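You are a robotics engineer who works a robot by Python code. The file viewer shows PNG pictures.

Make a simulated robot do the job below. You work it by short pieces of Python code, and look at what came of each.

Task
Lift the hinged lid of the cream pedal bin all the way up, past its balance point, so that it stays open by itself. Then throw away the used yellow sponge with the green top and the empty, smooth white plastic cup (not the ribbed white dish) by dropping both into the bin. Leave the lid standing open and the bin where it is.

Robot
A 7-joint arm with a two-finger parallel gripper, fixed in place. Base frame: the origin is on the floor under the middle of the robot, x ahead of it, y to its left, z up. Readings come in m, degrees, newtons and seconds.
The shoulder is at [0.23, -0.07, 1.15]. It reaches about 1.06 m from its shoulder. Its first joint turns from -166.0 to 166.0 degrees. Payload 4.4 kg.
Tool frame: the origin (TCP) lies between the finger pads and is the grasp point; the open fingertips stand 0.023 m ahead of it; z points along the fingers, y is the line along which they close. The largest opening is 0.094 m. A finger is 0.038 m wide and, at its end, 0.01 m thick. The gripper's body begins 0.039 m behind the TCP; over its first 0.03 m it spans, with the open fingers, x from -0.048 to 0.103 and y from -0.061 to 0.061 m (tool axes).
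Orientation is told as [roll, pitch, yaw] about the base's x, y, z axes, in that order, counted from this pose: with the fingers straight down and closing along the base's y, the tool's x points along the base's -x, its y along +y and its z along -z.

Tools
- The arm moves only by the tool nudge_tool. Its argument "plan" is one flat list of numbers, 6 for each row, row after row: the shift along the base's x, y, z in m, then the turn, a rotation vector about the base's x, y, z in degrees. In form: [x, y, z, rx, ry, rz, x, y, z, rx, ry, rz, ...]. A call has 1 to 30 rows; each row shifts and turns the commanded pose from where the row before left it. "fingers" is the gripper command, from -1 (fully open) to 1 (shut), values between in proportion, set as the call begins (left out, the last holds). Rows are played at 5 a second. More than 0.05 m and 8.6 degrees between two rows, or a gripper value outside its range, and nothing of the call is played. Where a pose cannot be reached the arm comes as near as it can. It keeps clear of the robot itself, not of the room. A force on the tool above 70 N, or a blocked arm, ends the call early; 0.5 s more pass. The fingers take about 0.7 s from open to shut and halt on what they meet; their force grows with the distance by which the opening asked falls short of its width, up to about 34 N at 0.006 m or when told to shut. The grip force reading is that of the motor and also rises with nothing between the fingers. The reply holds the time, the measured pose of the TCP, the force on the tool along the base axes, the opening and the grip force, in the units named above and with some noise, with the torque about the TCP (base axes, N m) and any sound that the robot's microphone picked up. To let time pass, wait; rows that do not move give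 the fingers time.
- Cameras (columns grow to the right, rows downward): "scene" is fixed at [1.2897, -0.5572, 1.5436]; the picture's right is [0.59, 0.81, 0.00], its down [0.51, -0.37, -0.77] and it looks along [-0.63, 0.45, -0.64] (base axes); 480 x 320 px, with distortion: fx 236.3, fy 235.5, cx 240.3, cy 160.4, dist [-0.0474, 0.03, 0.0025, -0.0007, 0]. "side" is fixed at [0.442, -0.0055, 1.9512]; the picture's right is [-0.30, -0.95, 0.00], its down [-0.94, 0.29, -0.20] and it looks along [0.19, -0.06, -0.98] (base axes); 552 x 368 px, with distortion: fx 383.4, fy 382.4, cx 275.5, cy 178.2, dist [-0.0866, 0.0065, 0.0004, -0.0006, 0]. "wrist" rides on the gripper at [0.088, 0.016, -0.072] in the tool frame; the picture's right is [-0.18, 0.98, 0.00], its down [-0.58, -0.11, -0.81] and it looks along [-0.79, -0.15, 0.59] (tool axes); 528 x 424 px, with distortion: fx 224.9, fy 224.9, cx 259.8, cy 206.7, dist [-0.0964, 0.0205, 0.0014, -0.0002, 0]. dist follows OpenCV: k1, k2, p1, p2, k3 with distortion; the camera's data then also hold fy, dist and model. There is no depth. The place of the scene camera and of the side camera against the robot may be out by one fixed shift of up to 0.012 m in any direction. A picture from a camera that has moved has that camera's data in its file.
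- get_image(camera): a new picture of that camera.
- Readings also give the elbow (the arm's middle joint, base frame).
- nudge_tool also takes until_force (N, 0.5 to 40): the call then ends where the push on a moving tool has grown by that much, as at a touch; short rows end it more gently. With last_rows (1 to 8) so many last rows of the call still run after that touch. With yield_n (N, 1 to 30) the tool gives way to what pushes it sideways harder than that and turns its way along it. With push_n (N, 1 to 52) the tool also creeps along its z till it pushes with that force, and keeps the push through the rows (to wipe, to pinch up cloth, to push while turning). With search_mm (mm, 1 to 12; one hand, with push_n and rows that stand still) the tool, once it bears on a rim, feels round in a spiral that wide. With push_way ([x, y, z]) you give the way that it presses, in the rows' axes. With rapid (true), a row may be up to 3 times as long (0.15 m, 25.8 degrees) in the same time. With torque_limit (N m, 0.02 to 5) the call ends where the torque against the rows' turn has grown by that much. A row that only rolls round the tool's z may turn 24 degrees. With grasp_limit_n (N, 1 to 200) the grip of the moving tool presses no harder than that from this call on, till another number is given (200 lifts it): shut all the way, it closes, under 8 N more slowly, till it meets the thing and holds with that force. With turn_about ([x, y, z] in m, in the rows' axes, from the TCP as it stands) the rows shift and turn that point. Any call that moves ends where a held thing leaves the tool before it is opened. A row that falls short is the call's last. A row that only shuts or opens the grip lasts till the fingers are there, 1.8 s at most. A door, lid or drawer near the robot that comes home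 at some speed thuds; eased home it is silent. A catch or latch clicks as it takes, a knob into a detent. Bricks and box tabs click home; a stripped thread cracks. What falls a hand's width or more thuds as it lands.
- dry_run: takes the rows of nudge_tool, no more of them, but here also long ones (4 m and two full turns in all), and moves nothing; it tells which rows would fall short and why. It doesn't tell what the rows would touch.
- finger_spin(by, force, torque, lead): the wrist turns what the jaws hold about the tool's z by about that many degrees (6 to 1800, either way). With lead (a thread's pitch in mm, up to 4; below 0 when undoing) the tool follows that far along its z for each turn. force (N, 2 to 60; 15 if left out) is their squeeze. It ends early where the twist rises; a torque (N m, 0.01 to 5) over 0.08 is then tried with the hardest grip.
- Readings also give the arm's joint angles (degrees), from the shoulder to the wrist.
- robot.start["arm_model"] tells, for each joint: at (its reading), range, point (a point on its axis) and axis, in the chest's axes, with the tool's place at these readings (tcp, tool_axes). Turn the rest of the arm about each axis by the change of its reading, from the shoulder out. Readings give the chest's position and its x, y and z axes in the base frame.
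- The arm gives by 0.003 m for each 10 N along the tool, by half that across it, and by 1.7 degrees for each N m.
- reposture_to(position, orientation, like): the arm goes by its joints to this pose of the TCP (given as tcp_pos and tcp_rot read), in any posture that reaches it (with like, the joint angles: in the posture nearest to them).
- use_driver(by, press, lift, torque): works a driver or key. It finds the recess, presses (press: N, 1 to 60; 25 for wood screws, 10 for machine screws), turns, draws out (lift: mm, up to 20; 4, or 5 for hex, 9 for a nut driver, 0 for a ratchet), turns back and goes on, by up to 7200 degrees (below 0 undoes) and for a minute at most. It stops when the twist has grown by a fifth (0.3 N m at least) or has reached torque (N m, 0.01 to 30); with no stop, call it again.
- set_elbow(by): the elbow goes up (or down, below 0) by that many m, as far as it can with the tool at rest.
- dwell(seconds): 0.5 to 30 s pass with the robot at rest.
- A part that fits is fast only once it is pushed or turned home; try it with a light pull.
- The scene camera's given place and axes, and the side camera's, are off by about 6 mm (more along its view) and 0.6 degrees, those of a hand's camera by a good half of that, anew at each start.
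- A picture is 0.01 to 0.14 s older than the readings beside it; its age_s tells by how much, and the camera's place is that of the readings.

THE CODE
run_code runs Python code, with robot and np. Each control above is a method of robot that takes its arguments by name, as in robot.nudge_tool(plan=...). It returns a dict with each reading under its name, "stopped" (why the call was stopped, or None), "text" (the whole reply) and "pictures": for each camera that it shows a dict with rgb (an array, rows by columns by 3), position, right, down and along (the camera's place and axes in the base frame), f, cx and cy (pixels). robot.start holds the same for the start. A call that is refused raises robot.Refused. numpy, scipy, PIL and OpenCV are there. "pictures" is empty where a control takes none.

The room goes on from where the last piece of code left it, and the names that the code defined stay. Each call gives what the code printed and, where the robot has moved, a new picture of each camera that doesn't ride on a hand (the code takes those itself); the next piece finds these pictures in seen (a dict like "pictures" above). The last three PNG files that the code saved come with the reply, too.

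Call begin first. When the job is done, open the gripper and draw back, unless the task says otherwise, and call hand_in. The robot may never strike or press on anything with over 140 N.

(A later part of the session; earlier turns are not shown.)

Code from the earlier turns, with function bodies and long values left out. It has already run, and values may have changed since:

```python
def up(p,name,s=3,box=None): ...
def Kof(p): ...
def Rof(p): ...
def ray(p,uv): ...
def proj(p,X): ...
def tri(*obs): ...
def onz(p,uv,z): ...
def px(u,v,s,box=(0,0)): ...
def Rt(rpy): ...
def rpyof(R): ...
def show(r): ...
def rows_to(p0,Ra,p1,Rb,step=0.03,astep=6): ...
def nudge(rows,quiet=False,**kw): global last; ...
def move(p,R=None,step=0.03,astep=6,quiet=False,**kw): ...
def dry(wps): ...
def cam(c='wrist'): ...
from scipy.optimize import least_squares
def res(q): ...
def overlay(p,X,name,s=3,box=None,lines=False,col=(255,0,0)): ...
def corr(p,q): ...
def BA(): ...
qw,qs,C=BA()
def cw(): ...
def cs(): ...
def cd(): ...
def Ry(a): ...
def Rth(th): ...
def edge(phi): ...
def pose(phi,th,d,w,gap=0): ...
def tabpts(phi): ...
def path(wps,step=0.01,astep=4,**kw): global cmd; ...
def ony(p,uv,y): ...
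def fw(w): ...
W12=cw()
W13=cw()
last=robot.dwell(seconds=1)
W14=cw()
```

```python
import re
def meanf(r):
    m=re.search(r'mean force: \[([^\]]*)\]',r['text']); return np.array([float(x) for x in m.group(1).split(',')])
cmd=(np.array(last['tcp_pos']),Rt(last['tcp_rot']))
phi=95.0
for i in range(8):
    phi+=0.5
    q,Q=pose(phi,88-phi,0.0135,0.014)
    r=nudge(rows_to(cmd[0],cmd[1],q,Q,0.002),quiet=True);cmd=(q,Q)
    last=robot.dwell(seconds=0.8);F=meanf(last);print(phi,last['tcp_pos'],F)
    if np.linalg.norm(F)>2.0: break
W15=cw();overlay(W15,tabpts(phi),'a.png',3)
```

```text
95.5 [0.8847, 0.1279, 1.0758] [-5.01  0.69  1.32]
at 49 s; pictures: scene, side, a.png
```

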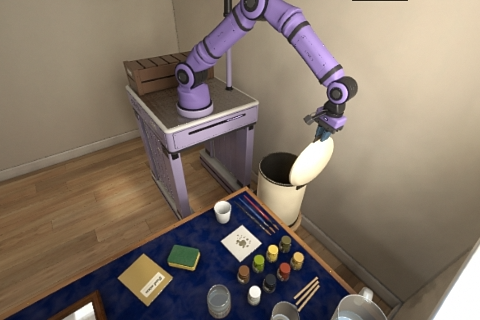

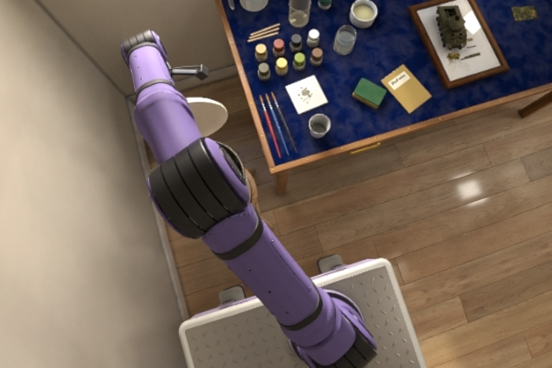

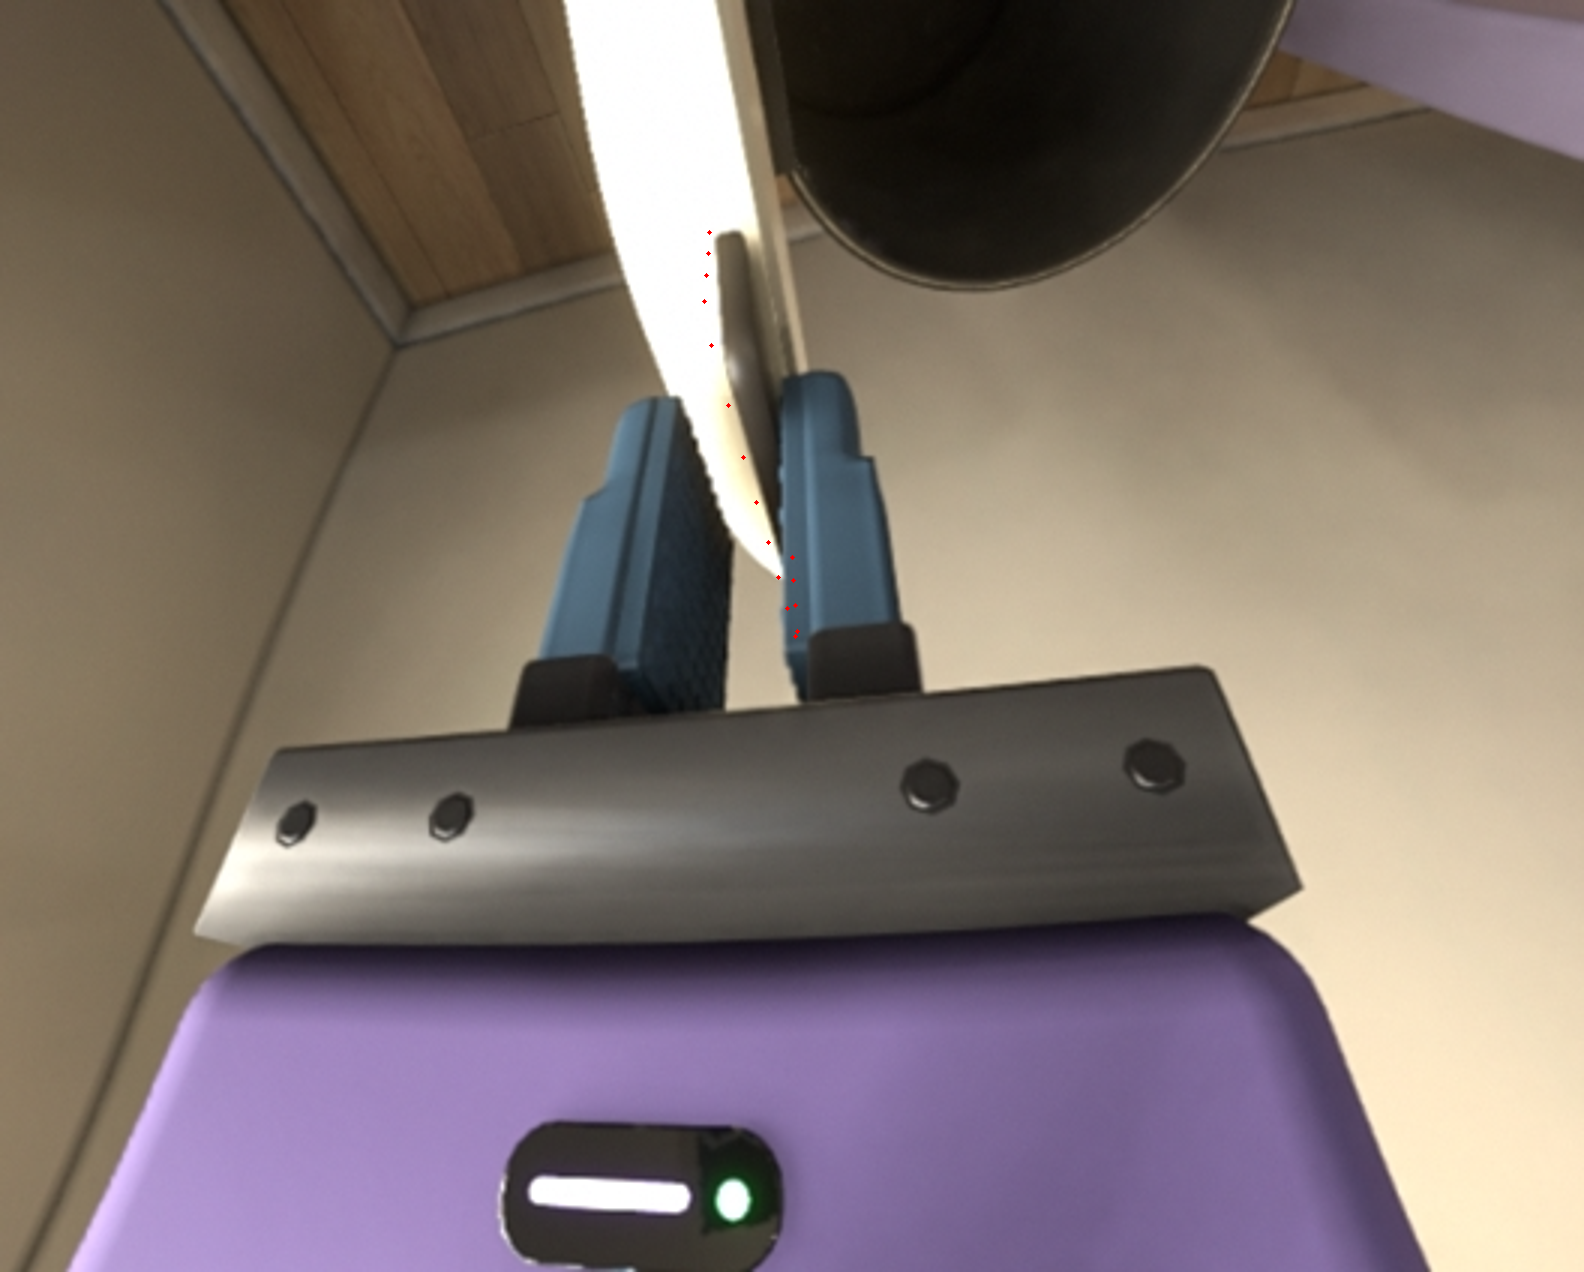

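```python
q,Q=pose(94.3,88-95,0.0135,0.014)
path([(q,Q)],step=0.002,quiet=True)
nudge([[0]*6]*3,fingers=fw(0.05),quiet=True)
last=robot.dwell(seconds=2);show(last)
W16=cw();overlay(W16,tabpts(95),'a.png',2)
```

```text
err [-0.0016 -0.0003 -0.0009]
{'stopped': None, 'time': 53.2, 'tcp_pos': [0.8801, 0.1277, 1.0746], 'tcp_rot': [7.0, 0.2, 90.0], 'force': [0.5, 0.8, 0.5], 'wrist_torque': [-0.03, -0.02, -0.04], 'width': 0.0502, 'grip_force': 0.1, 'joint angles': [-23.9, 42.5, -11.7, 85.0, 11.0, 60.2, -81.3], 'elbow': [0.5478, 0.0608, 1.4671]}
  > mean force: [0.08, 0.03, -0.02]
at 53 s; pictures: scene, side, a.png
```

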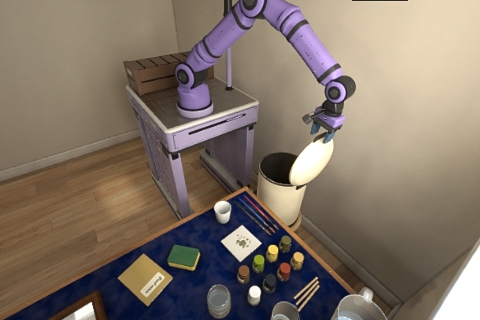

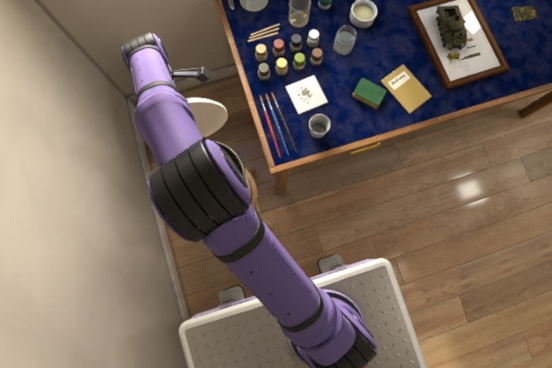

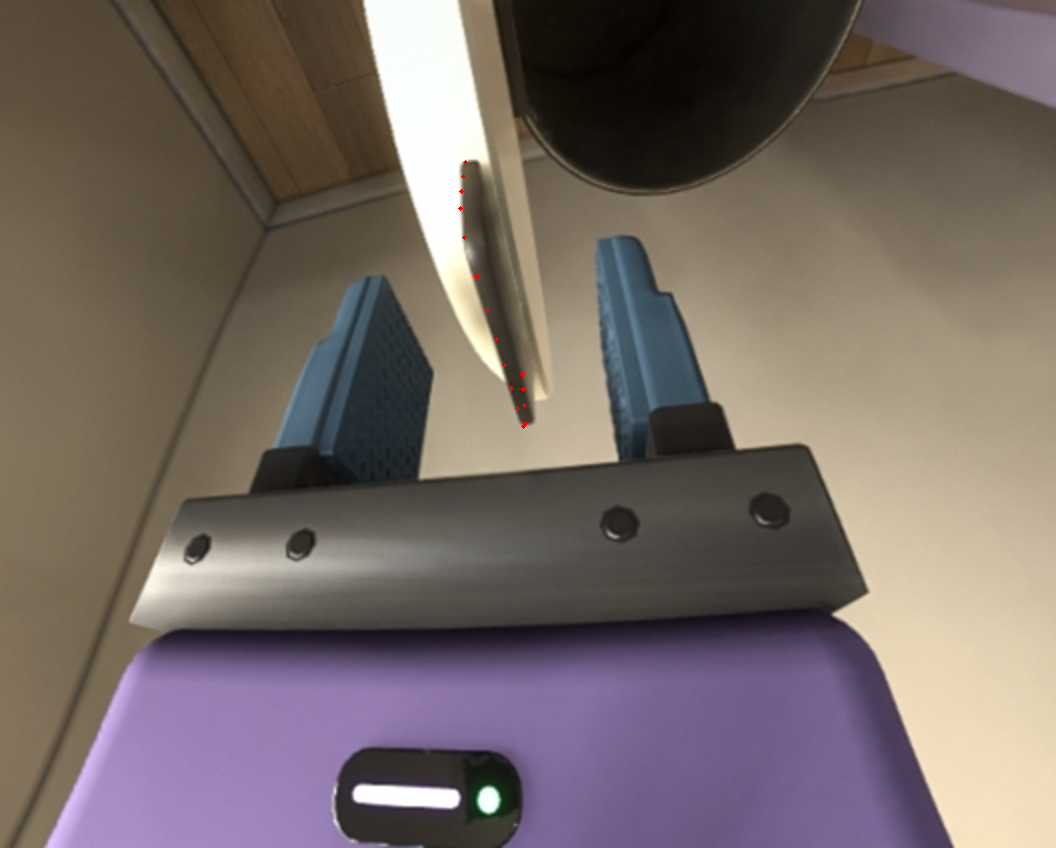

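```python
move([0.887,0.128,1.16],step=0.015,quiet=True)
move([0.80,-0.15,1.15],[0,0,45],fingers=-1,quiet=True)
cor=np.array([onz(C['D0'],px(*u,3),0.785) for u in [(1087,234),(1160,272),(1135,315),(1060,275)]]);print(cor,cor.mean(0))
for i in range(4):
    v=cor[(i+1)%4]-cor[i];print(np.linalg.norm(v).round(4),np.degrees(np.arctan2(v[1],v[0])).round(1))
move([0.76,-0.33,0.98],[0,0,0])
W17=cw();up(W17,'a.png',3)
```

```text
[[ 0.9001 -0.4528  0.785 ]
 [ 0.8342 -0.5138  0.785 ]
 [ 0.7953 -0.4691  0.785 ]
 [ 0.8632 -0.4071  0.785 ]] [ 0.8482 -0.4607  0.785 ]
0.0898 -137.2
0.0593 131.0
0.0919 42.4
0.0587 -51.1
{'stopped': None, 'time': 59.6, 'tcp_pos': [0.7596, -0.3268, 0.9767], 'tcp_rot': [0.4, 0.3, -0.1], 'force': [0.1, 0.5, 0.0], 'wrist_torque': [-0.03, -0.02, -0.03], 'width': 0.0937, 'grip_force': 0.0, 'joint angles': [4.2, 43.5, -29.2, 107.8, 33.7, 37.8, -54.0], 'elbow': [0.5715, -0.1165, 1.4656]}
  > joints allow a turn about the tool's z of: [250.0, -200.0]
at 60 s; pictures: scene, side, a.png
```

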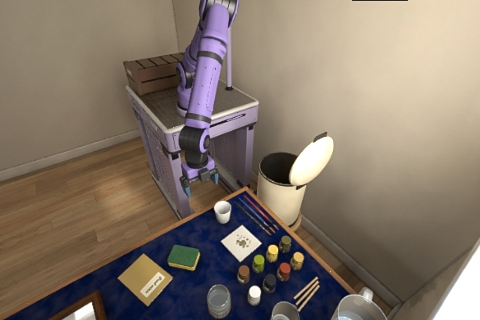

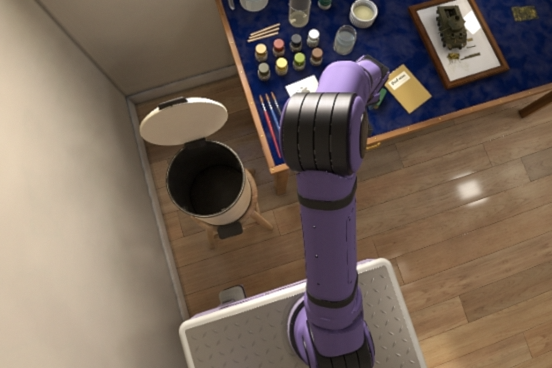

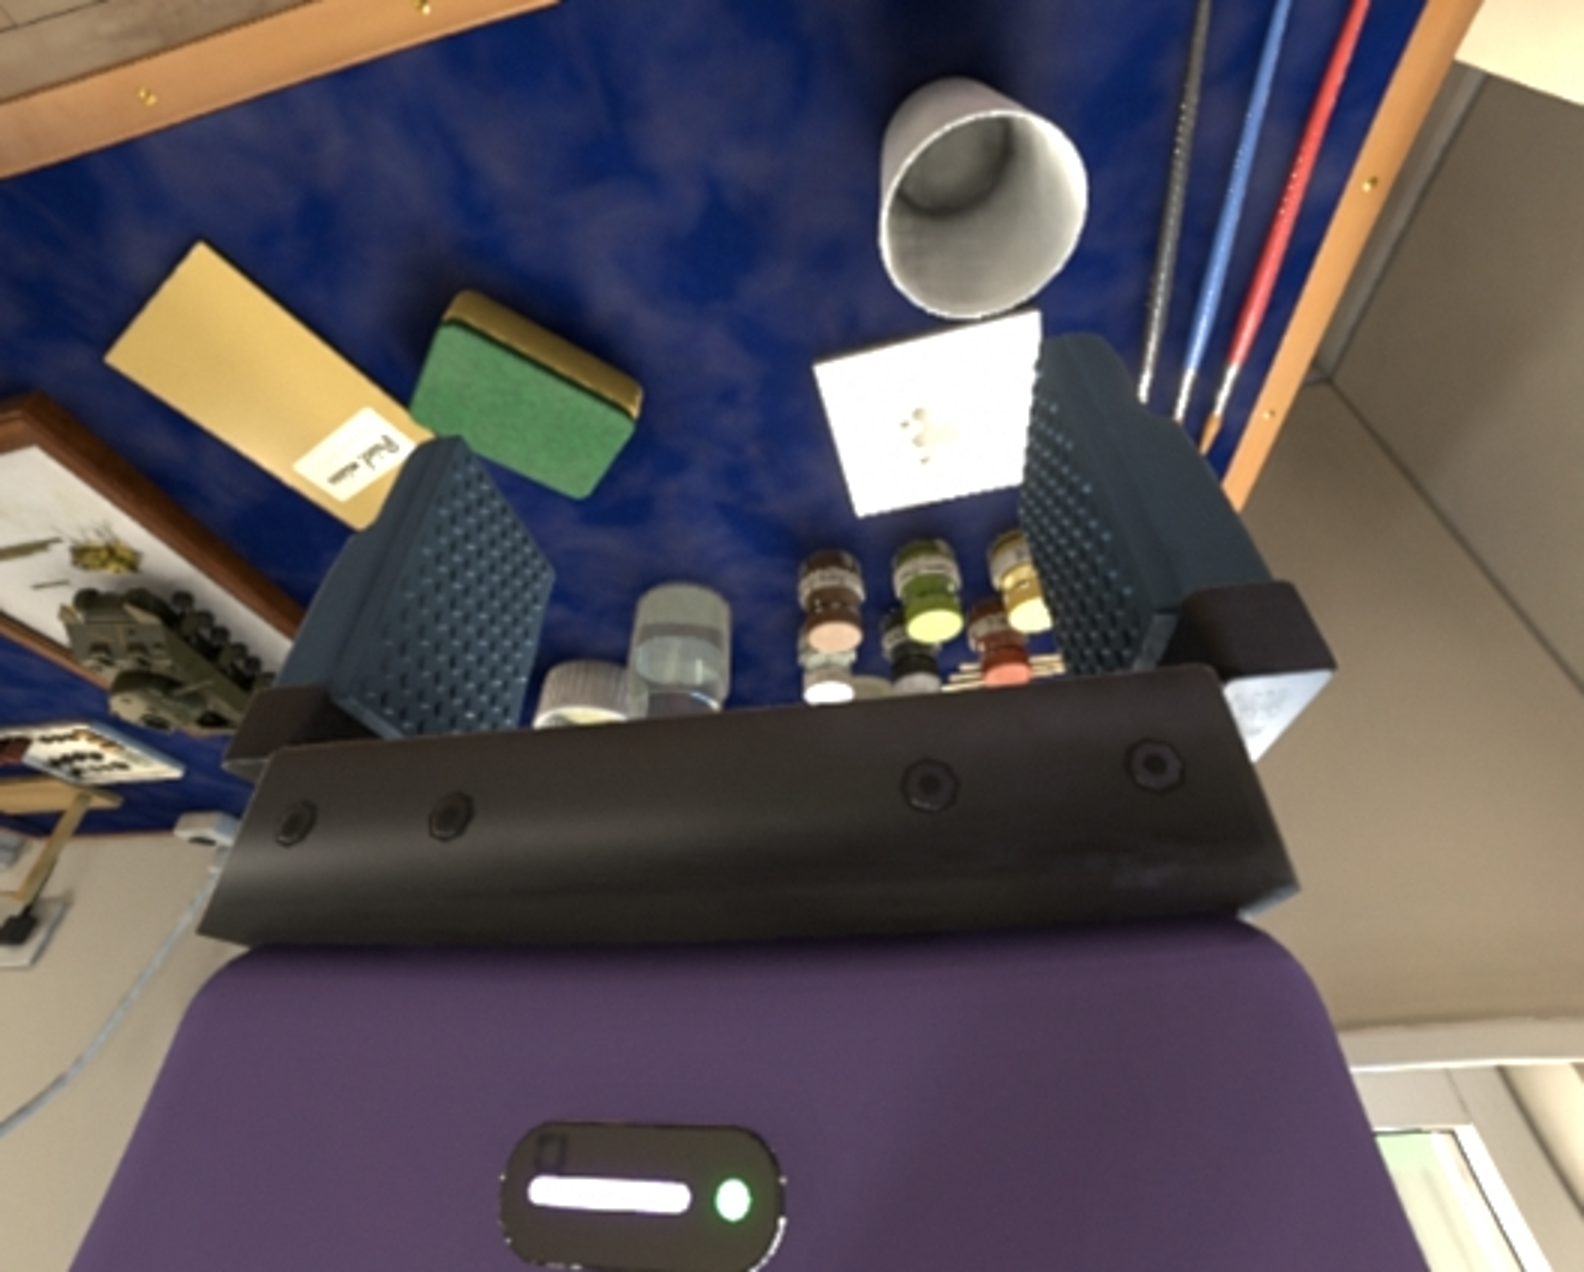

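```python
sp=[((1087,234),(588,503),(598,746)),((1160,272),(408,412),None),((1135,315),(446,316),None),((1060,275),(638,420),None)]
SP=[]
for d_,w_,s_ in sp:
    X=tri((C['D0'],px(*d_,3)),(W17,px(*w_,3)));print(X, onz(W17,px(*w_,3),0.782));SP.append(X[0])
print(np.mean(SP,0))
print('notebook',[onz(C['D0'],px(*u,3),0.753) for u in [(1210,192),(1295,290),(1232,340),(1142,242)]])
print(tri((C['D0'],px(1232,340,3)),(W17,px(200,240,3))),tri((C['D0'],px(1295,290,3)),(W17,px(104,358,3))))
print('napkin',tri((C['D0'],px(985,303,3)),(W17,px(812,367,3))))
move([0.848,-0.461,0.87],[0,0,42.5],step=0.025)
W18=cw();overlay(W18,np.array(SP),'a.png',3)
```

```text
(array([ 0.895 , -0.4475,  0.7981]), [0.0003, 0.0003]) [ 0.909 -0.456  0.782]
(array([ 0.8333, -0.5139,  0.7858]), [0.0008, 0.0008]) [ 0.8349 -0.5173  0.782 ]
(array([ 0.7939, -0.4691,  0.7864]), [0.0012, 0.0012]) [ 0.7948 -0.4724  0.782 ]
(array([ 0.866 , -0.4113,  0.7771]), [0.0014, 0.0014]) [ 0.8628 -0.411   0.782 ]
[ 0.84705 -0.46045  0.78685]
notebook [array([ 0.9206, -0.6205,  0.753 ]), array([ 0.7797, -0.6682,  0.753 ]), array([ 0.7453, -0.5757,  0.753 ]), array([ 0.8851, -0.5216,  0.753 ])]
(array([ 0.7466, -0.5749,  0.7553]), [0.0019, 0.0019]) (array([ 0.779 , -0.6623,  0.7638]), [0.0023, 0.0023])
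napkin (array([ 0.8684, -0.327 ,  0.7532]), [0.0006, 0.0006])
{'stopped': None, 'time': 62.4, 'tcp_pos': [0.8488, -0.4587, 0.8723], 'tcp_rot': [-0.3, -0.1, 42.4], 'force': [-1.2, 0.3, 0.6], 'wrist_torque': [0.01, 0.02, 0.01], 'width': 0.0937, 'grip_force': 0.0, 'joint angles': [22.1, 62.4, -16.8, 78.4, 22.5, 42.1, -89.6], 'elbow': [0.6285, -0.2441, 1.3294]}
  > joints allow a turn about the tool's z of: [280.0, -130.0]
at 62 s; pictures: scene, side, a.png
```

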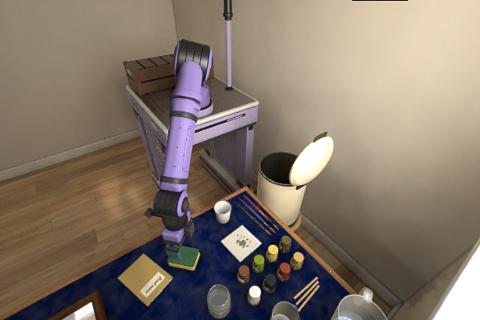

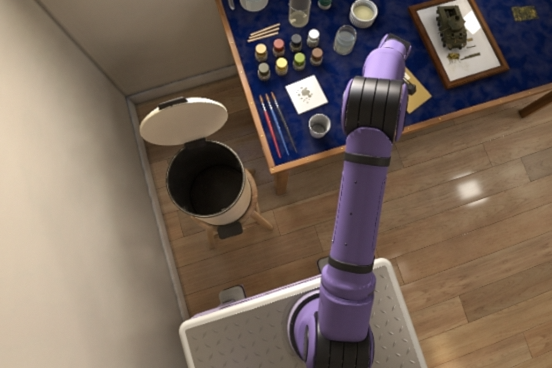

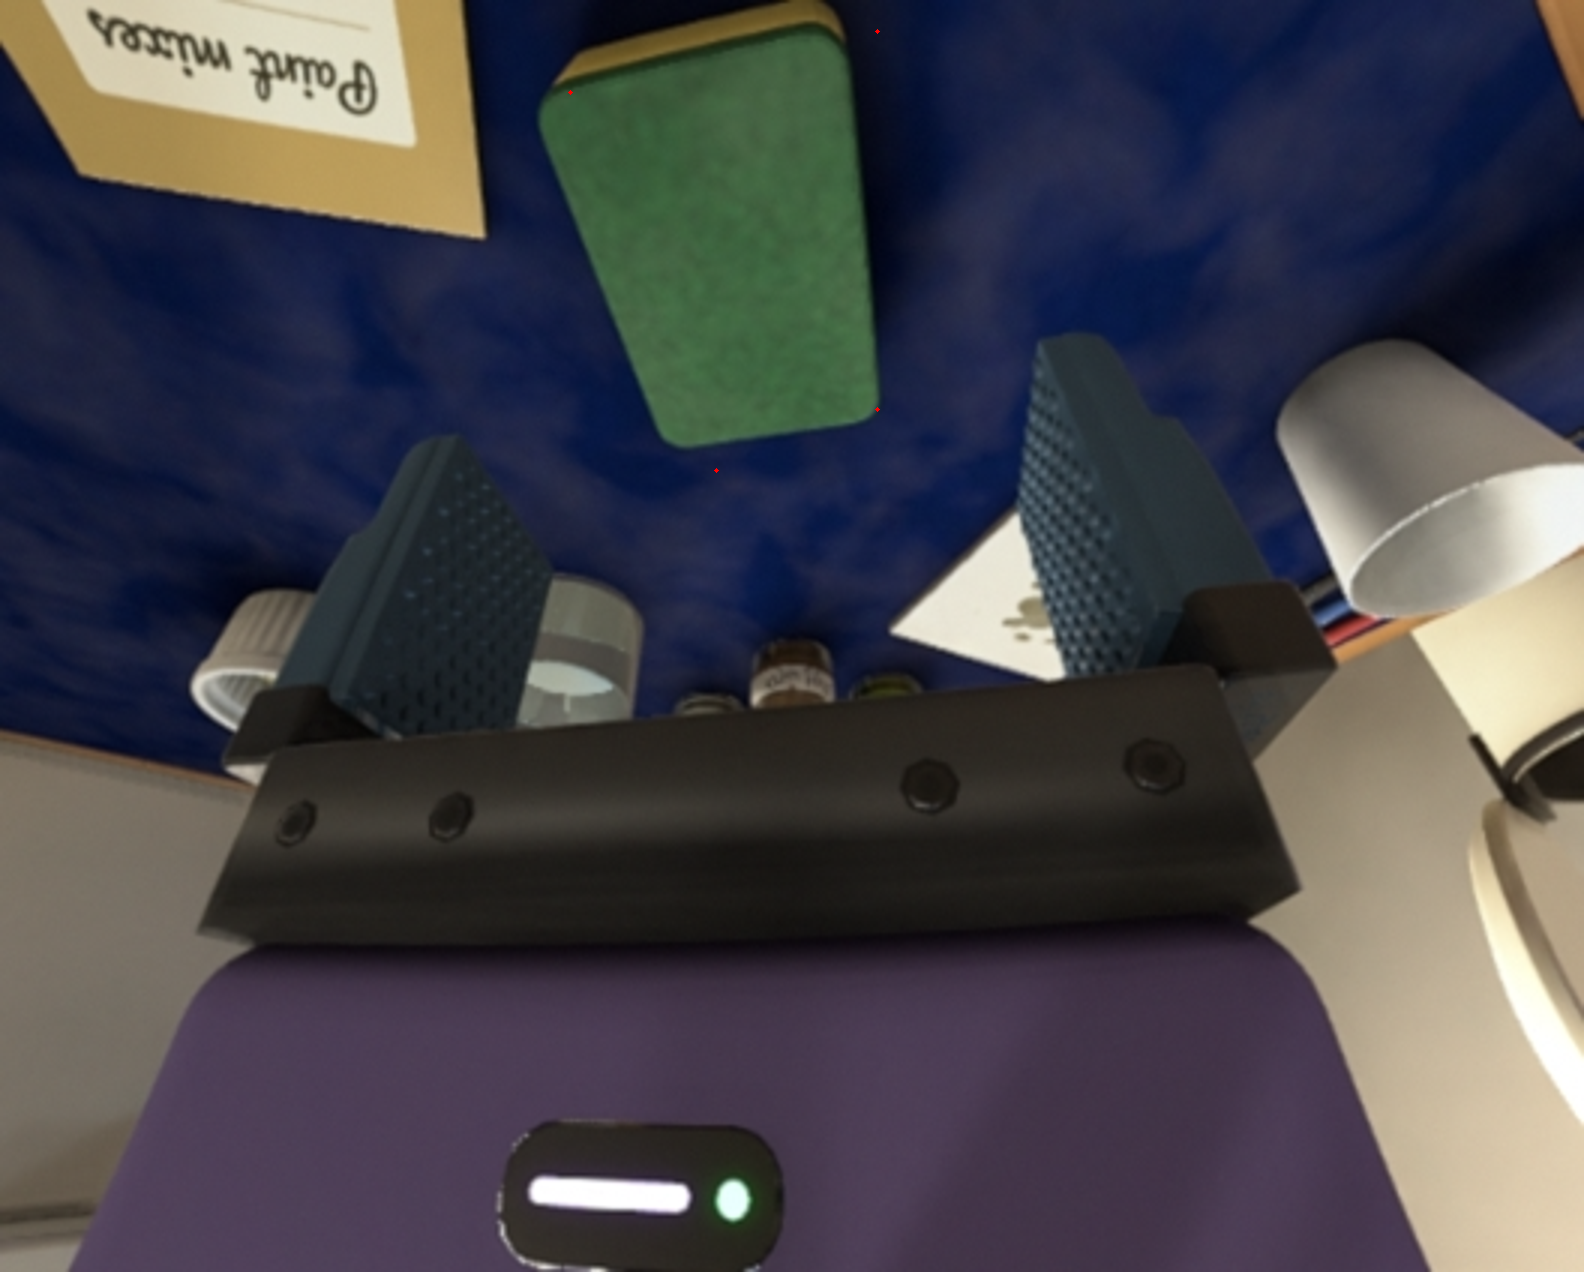

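```python
c=np.array([onz(W18,px(*u,3),0.783) for u in [(533,103),(845,22),(880,418),(668,452)]]);print(c,c.mean(0))
for i in range(4):
    v=c[(i+1)%4]-c[i];print(np.linalg.norm(v).round(4),np.degrees(np.arctan2(v[1],v[0])).round(1))
sc=c.mean(0)
move([sc[0],sc[1],0.83],[0,0,42.5],step=0.015,quiet=True)
move([sc[0],sc[1],0.783],[0,0,42.5],step=0.01,until_force=4)
W19=cw();up(W19,'a.png',2)
```

```text
[[ 0.8399 -0.52    0.783 ]
 [ 0.7963 -0.4743  0.783 ]
 [ 0.8649 -0.4118  0.783 ]
 [ 0.9086 -0.4576  0.783 ]] [ 0.852425 -0.465925  0.783   ]
0.0632 133.7
0.0928 42.3
0.0633 -46.3
0.0928 -137.8
{'stopped': None, 'time': 65.7, 'tcp_pos': [0.8518, -0.4655, 0.7827], 'tcp_rot': [0.0, 0.0, 42.6], 'force': [-0.4, 0.4, 0.9], 'wrist_torque': [0.01, 0.0, 0.0], 'width': 0.0937, 'grip_force': 0.0, 'joint angles': [23.8, 71.4, -15.3, 72.9, 23.6, 38.6, -90.1], 'elbow': [0.644, -0.2608, 1.2592]}
  > joints allow a turn about the tool's z of: [280.0, -130.0]
at 66 s; pictures: scene, side, a.png
```

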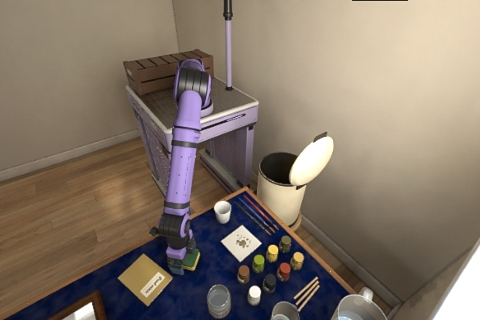

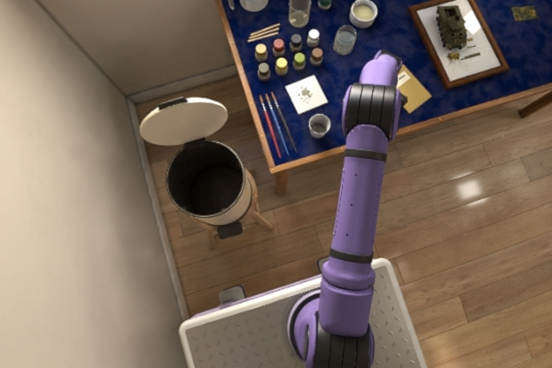

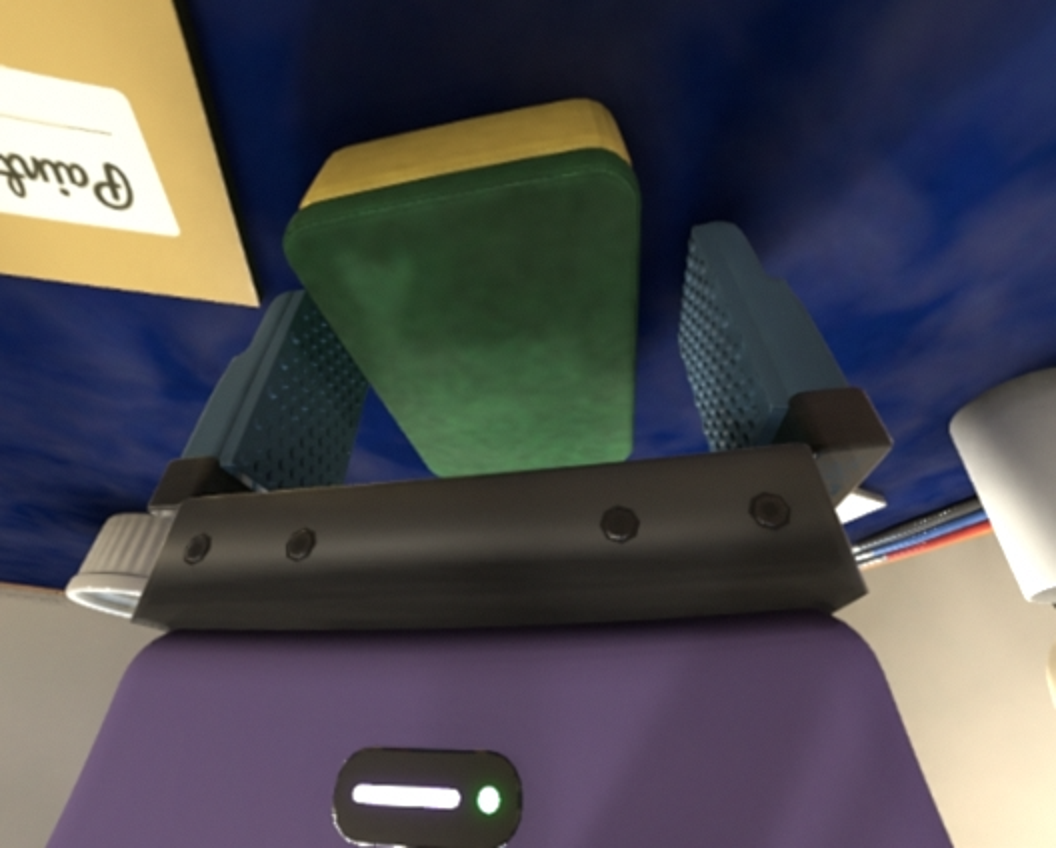

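```python
nudge([[0]*6]*7,fingers=1,grasp_limit_n=8)
move([sc[0],sc[1],0.83],step=0.01,quiet=True)
move([sc[0]-0.03,sc[1],0.96],step=0.025)
W20=cw();up(W20,'a.png',2)
```

```text
{'stopped': None, 'time': 70.1, 'tcp_pos': [0.8515, -0.4658, 0.7832], 'tcp_rot': [0.1, -0.1, 42.5], 'force': [0.7, -0.9, -0.3], 'wrist_torque': [-0.01, 0.02, 0.01], 'width': 0.0555, 'grip_force': 5.3, 'joint angles': [23.9, 71.4, -15.1, 72.8, 23.4, 38.9, -90.1], 'elbow': [0.6407, -0.2636, 1.2582]}
  > mean force: [0.06, 0.02, -0.07]
  > joints allow a turn about the tool's z of: [280.0, -130.0]
{'stopped': None, 'time': 73.2, 'tcp_pos': [0.822, -0.4667, 0.9577], 'tcp_rot': [0.1, -0.1, 42.5], 'force': [-0.6, 0.0, -0.8], 'wrist_torque': [0.0, 0.03, 0.0], 'width': 0.0555, 'grip_force': 4.8, 'joint angles': [22.2, 53.5, -18.5, 83.8, 20.9, 46.2, -90.9], 'elbow': [0.5921, -0.2321, 1.3941]}
  > joints allow a turn about the tool's z of: [290.0, -130.0]
at 73 s; pictures: scene, side, a.png
```

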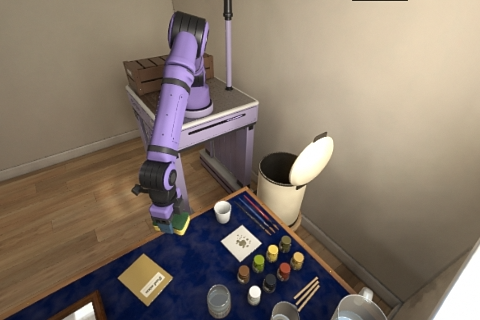

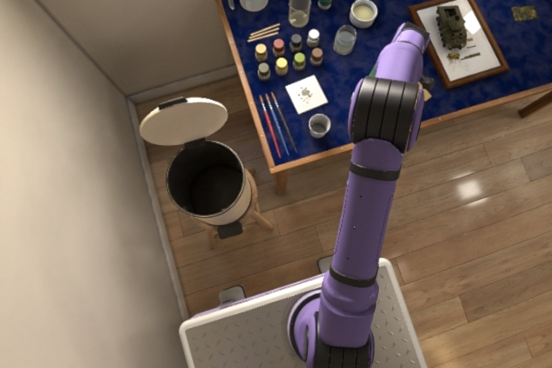

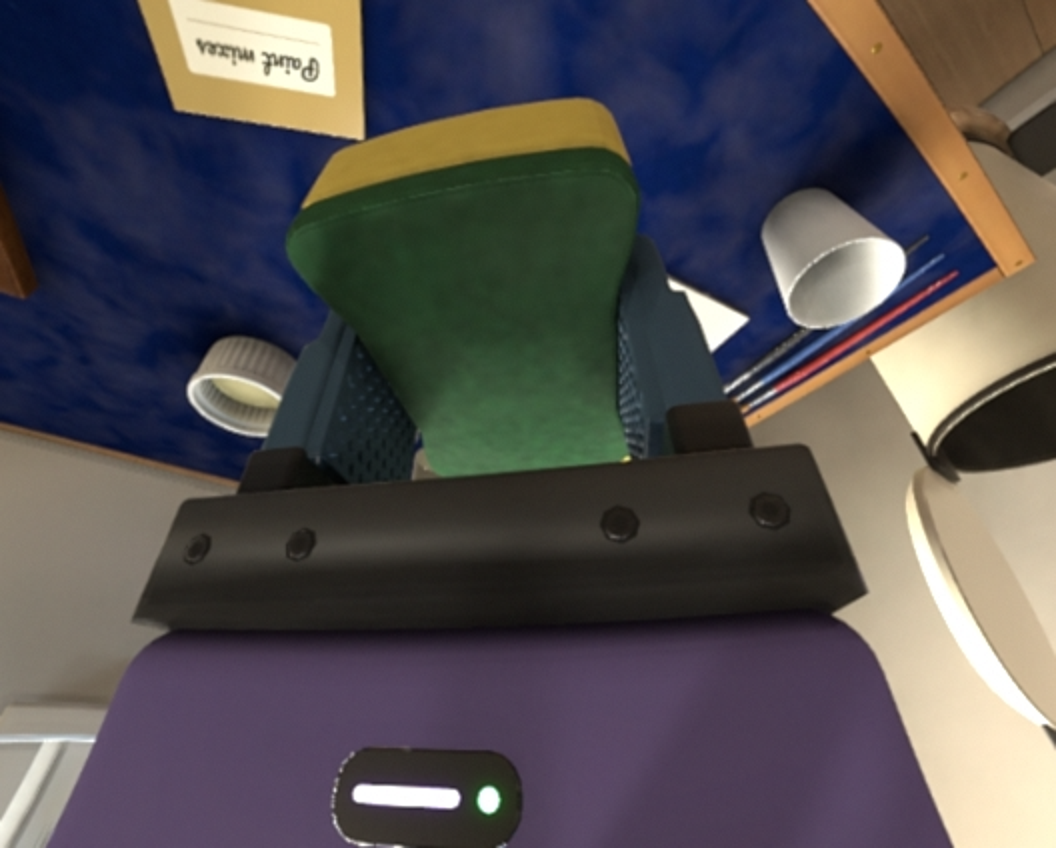

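```python
move([0.71,-0.20,0.96],[0,0,15],quiet=True)
move([0.715,0.128,0.94],[0,0,0],quiet=True)
move([0.722,0.128,0.85],[0,0,0],step=0.02)
W21=cw()
ring=np.array([[0.73+0.12*np.cos(t),0.1285+0.12*np.sin(t),0.797] for t in np.linspace(0,2*np.pi,48)])
overlay(W21,ring,'a.png',2)
up(cs(),'b.png',6,(230,70,370,240))
```

```text
{'stopped': None, 'time': 80.4, 'tcp_pos': [0.7209, 0.1284, 0.8505], 'tcp_rot': [0.2, -0.2, -0.3], 'force': [-0.5, -0.3, -0.1], 'wrist_torque': [-0.02, -0.02, -0.01], 'width': 0.0555, 'grip_force': 5.4, 'joint angles': [-37.6, 52.0, -19.3, 115.6, 48.5, 20.3, -20.8], 'elbow': [0.5455, 0.1573, 1.4056]}
  > joints allow a turn about the tool's z of: [210.0, -250.0]
at 80 s; pictures: scene, side, a.png, b.png
```

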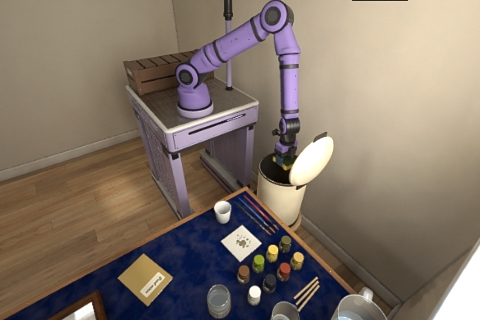

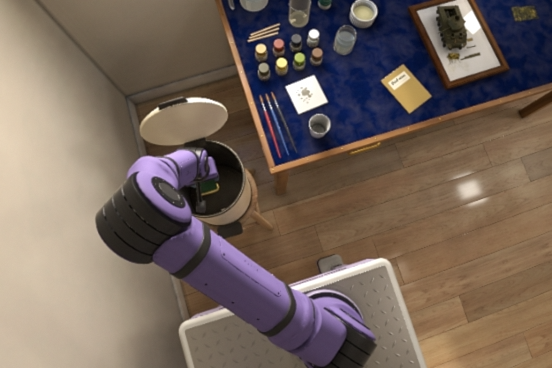

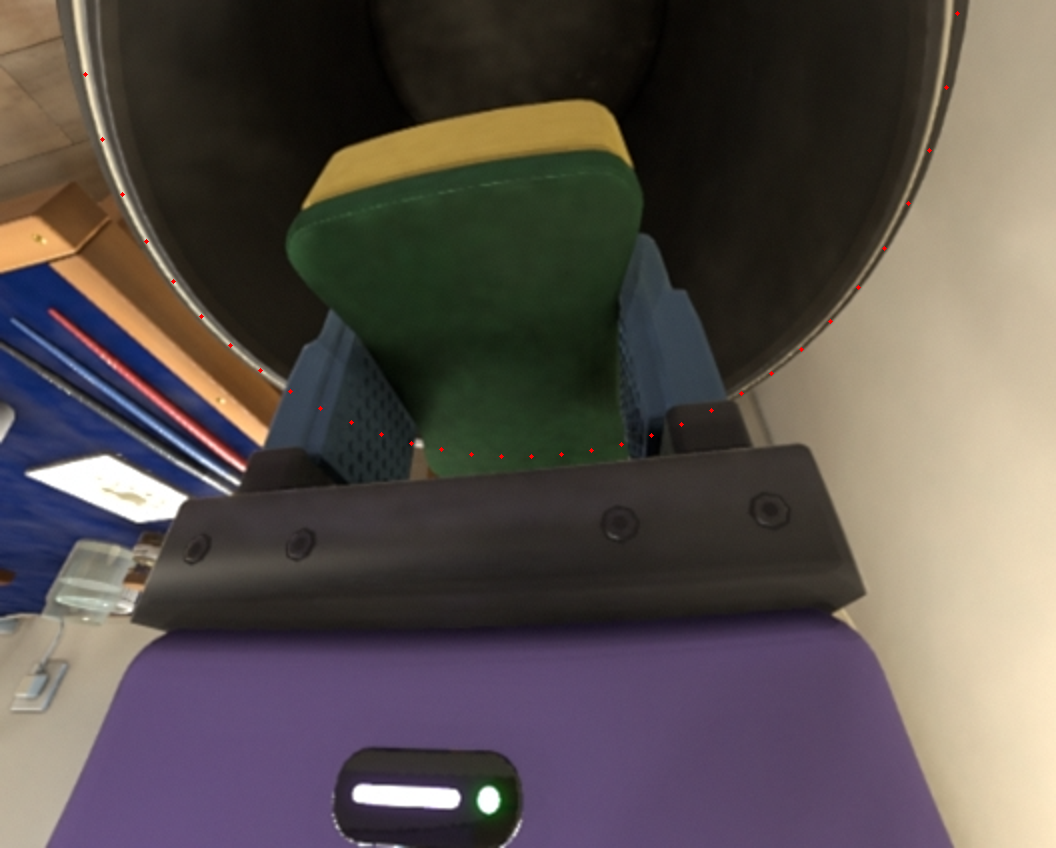

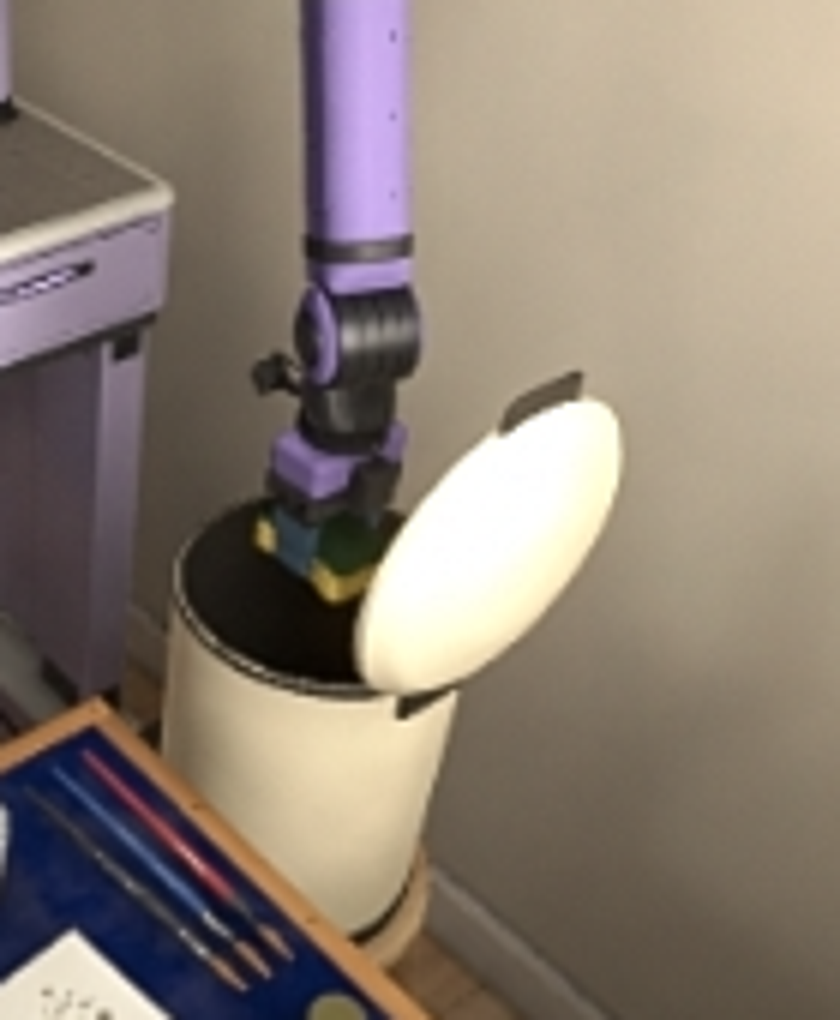

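```python
move([0.726,0.128,0.795],[0,0,0],step=0.01,until_force=5,quiet=True)
nudge([[0]*6]*6,fingers=-1)
move([0.715,0.128,0.95],[0,0,0],step=0.025)
W22=cw();up(W22,'a.png',2)
```

```text
{'stopped': None, 'time': 84.6, 'tcp_pos': [0.7276, 0.1269, 0.7969], 'tcp_rot': [0.1, -0.1, 0.3], 'force': [1.0, -0.4, 0.2], 'wrist_torque': [0.0, -0.01, 0.04], 'width': 0.0941, 'grip_force': 0.1, 'joint angles': [-34.4, 58.1, -15.5, 112.3, 52.1, 16.7, -25.0], 'elbow': [0.5792, 0.1553, 1.3639]}
  > mean force: [0.01, -0.01, 0.07]
  > joints allow a turn about the tool's z of: [210.0, -260.0]
  > heard: thud
{'stopped': None, 'time': 86.5, 'tcp_pos': [0.7144, 0.1304, 0.9505], 'tcp_rot': [-0.1, -0.1, -0.2], 'force': [0.4, 0.2, -0.1], 'wrist_torque': [-0.02, 0.01, 0.01], 'width': 0.0941, 'grip_force': 0.0, 'joint angles': [-46.5, 42.2, -29.9, 118.8, 42.2, 29.8, -14.6], 'elbow': [0.482, 0.1607, 1.4693]}
  > joints allow a turn about the tool's z of: [210.0, -250.0]
at 86 s; pictures: scene, side, a.png
```

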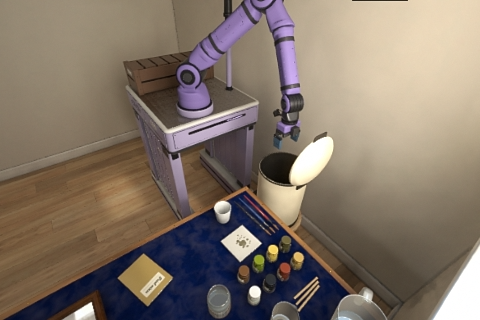

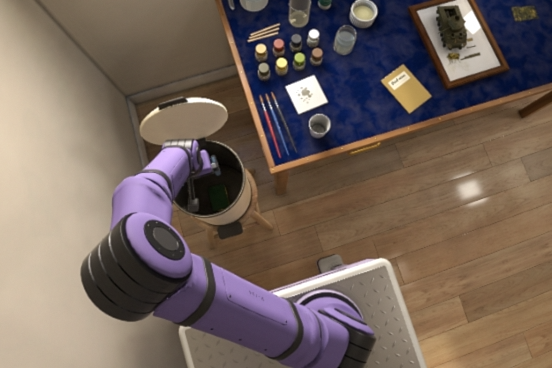

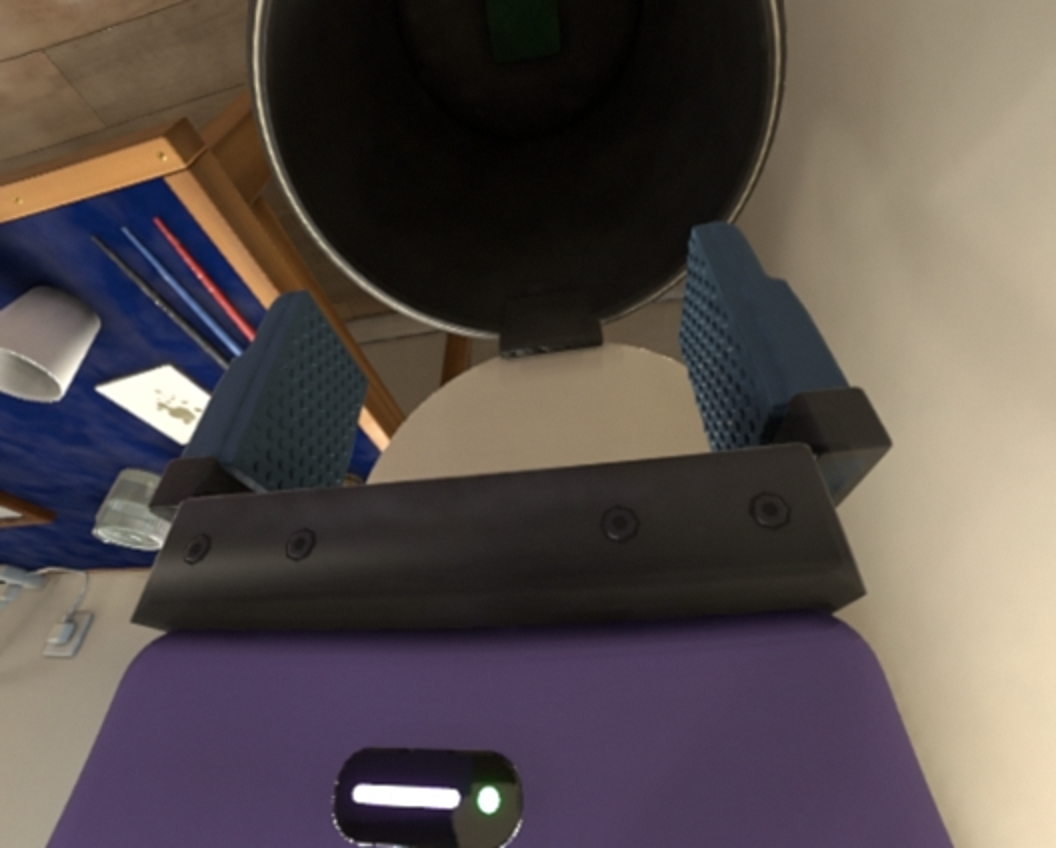

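```python
rim=[(W17,[(880,235),(905,168),(955,122),(1005,109),(1060,135),(1087,195),(1065,265),(1010,310),(960,318),(905,290)],3),(W20,[(785,300),(810,262),(855,238),(895,243),(905,270),(880,305),(830,327),(800,323)],2)]
def res(q):
    out=[]
    for p,pts,s in rim:
        for u in pts:
            o,d=ray(p,px(*u,s)); X=o+d*(q[2]-o[2])/d[2]; out.append(np.hypot(X[0]-q[0],X[1]-q[1])-q[3])
    return out
f=least_squares(res,[0.78,-0.258,0.82,0.033]);print(f.x.round(4),np.round(f.fun,4));cup=f.x
move([0.71,-0.10,0.95],[0,0,0],quiet=True)
move([cup[0],cup[1],0.93],[0,0,0],quiet=True)
move([cup[0],cup[1],0.875],[0,0,0],step=0.015)
cring=np.array([[cup[0]+cup[3]*np.cos(t),cup[1]+cup[3]*np.sin(t),cup[2]] for t in np.linspace(0,2*np.pi,30)])
W23=cw();overlay(W23,cring,'a.png',2)
```

```text
[ 0.7833 -0.2609  0.8194  0.0333] [ 0.0004 -0.0007 -0.0001  0.0002 -0.001  -0.0004  0.0002  0.0003 -0.0003
 -0.0011  0.0007  0.0006  0.001  -0.0005  0.0002  0.0013  0.0003 -0.001 ]
{'stopped': None, 'time': 91.2, 'tcp_pos': [0.7845, -0.2603, 0.8752], 'tcp_rot': [-0.3, -0.1, -0.1], 'force': [0.6, -0.8, 0.1], 'wrist_torque': [0.01, -0.01, 0.0], 'width': 0.0941, 'grip_force': 0.1, 'joint angles': [1.2, 52.8, -23.2, 107.1, 40.7, 28.3, -52.7], 'elbow': [0.6234, -0.0925, 1.4028]}
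  > joints allow a turn about the tool's z of: [250.0, -210.0]
at 91 s; pictures: scene, side, a.png
```

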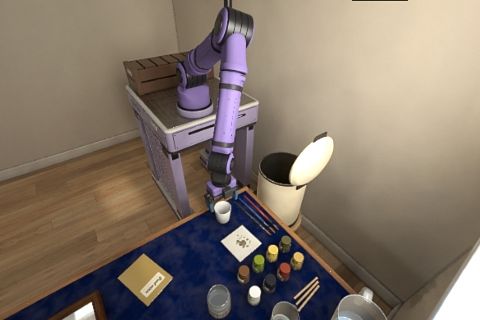

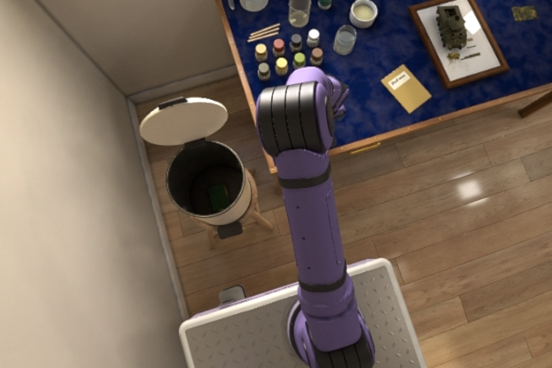

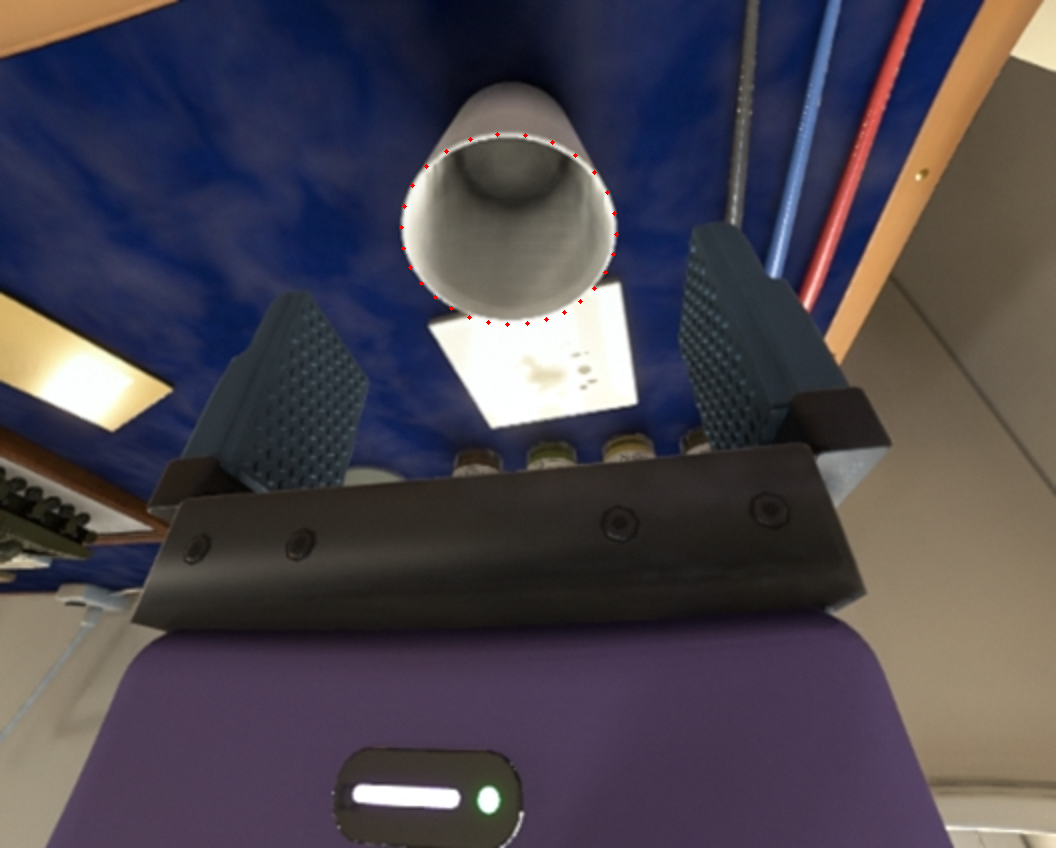

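```python
move([cup[0]-0.001,cup[1],0.808],[0,0,0],step=0.01,until_force=4,quiet=True)
nudge([[0]*6]*9,fingers=1,grasp_limit_n=6)
move([cup[0]-0.001,cup[1],0.85],step=0.01)
W24=cw();up(W24,'a.png',2)
up(cs(),'b.png',6,(170,140,290,260))
```

```text
{'stopped': None, 'time': 98.3, 'tcp_pos': [0.7807, -0.2591, 0.8076], 'tcp_rot': [0.1, -0.2, 0.3], 'force': [0.2, 0.8, 0.0], 'wrist_torque': [-0.04, 0.0, 0.03], 'width': 0.0641, 'grip_force': 5.4, 'joint angles': [5.1, 59.0, -18.0, 105.2, 43.9, 22.6, -56.5], 'elbow': [0.6493, -0.1219, 1.3583]}
  > mean force: [0.06, 0.1, -0.04]
  > joints allow a turn about the tool's z of: [250.0, -210.0]
{'stopped': None, 'time': 99.8, 'tcp_pos': [0.7803, -0.2619, 0.8497], 'tcp_rot': [0.1, -0.2, 0.3], 'force': [-0.2, 1.0, 0.3], 'wrist_torque': [-0.03, 0.02, -0.02], 'width': 0.0641, 'grip_force': 5.5, 'joint angles': [2.6, 55.1, -21.7, 106.9, 43.4, 26.2, -56.0], 'elbow': [0.6347, -0.103, 1.388]}
  > joints allow a turn about the tool's z of: [250.0, -210.0]
at 100 s; pictures: scene, side, a.png, b.png
```

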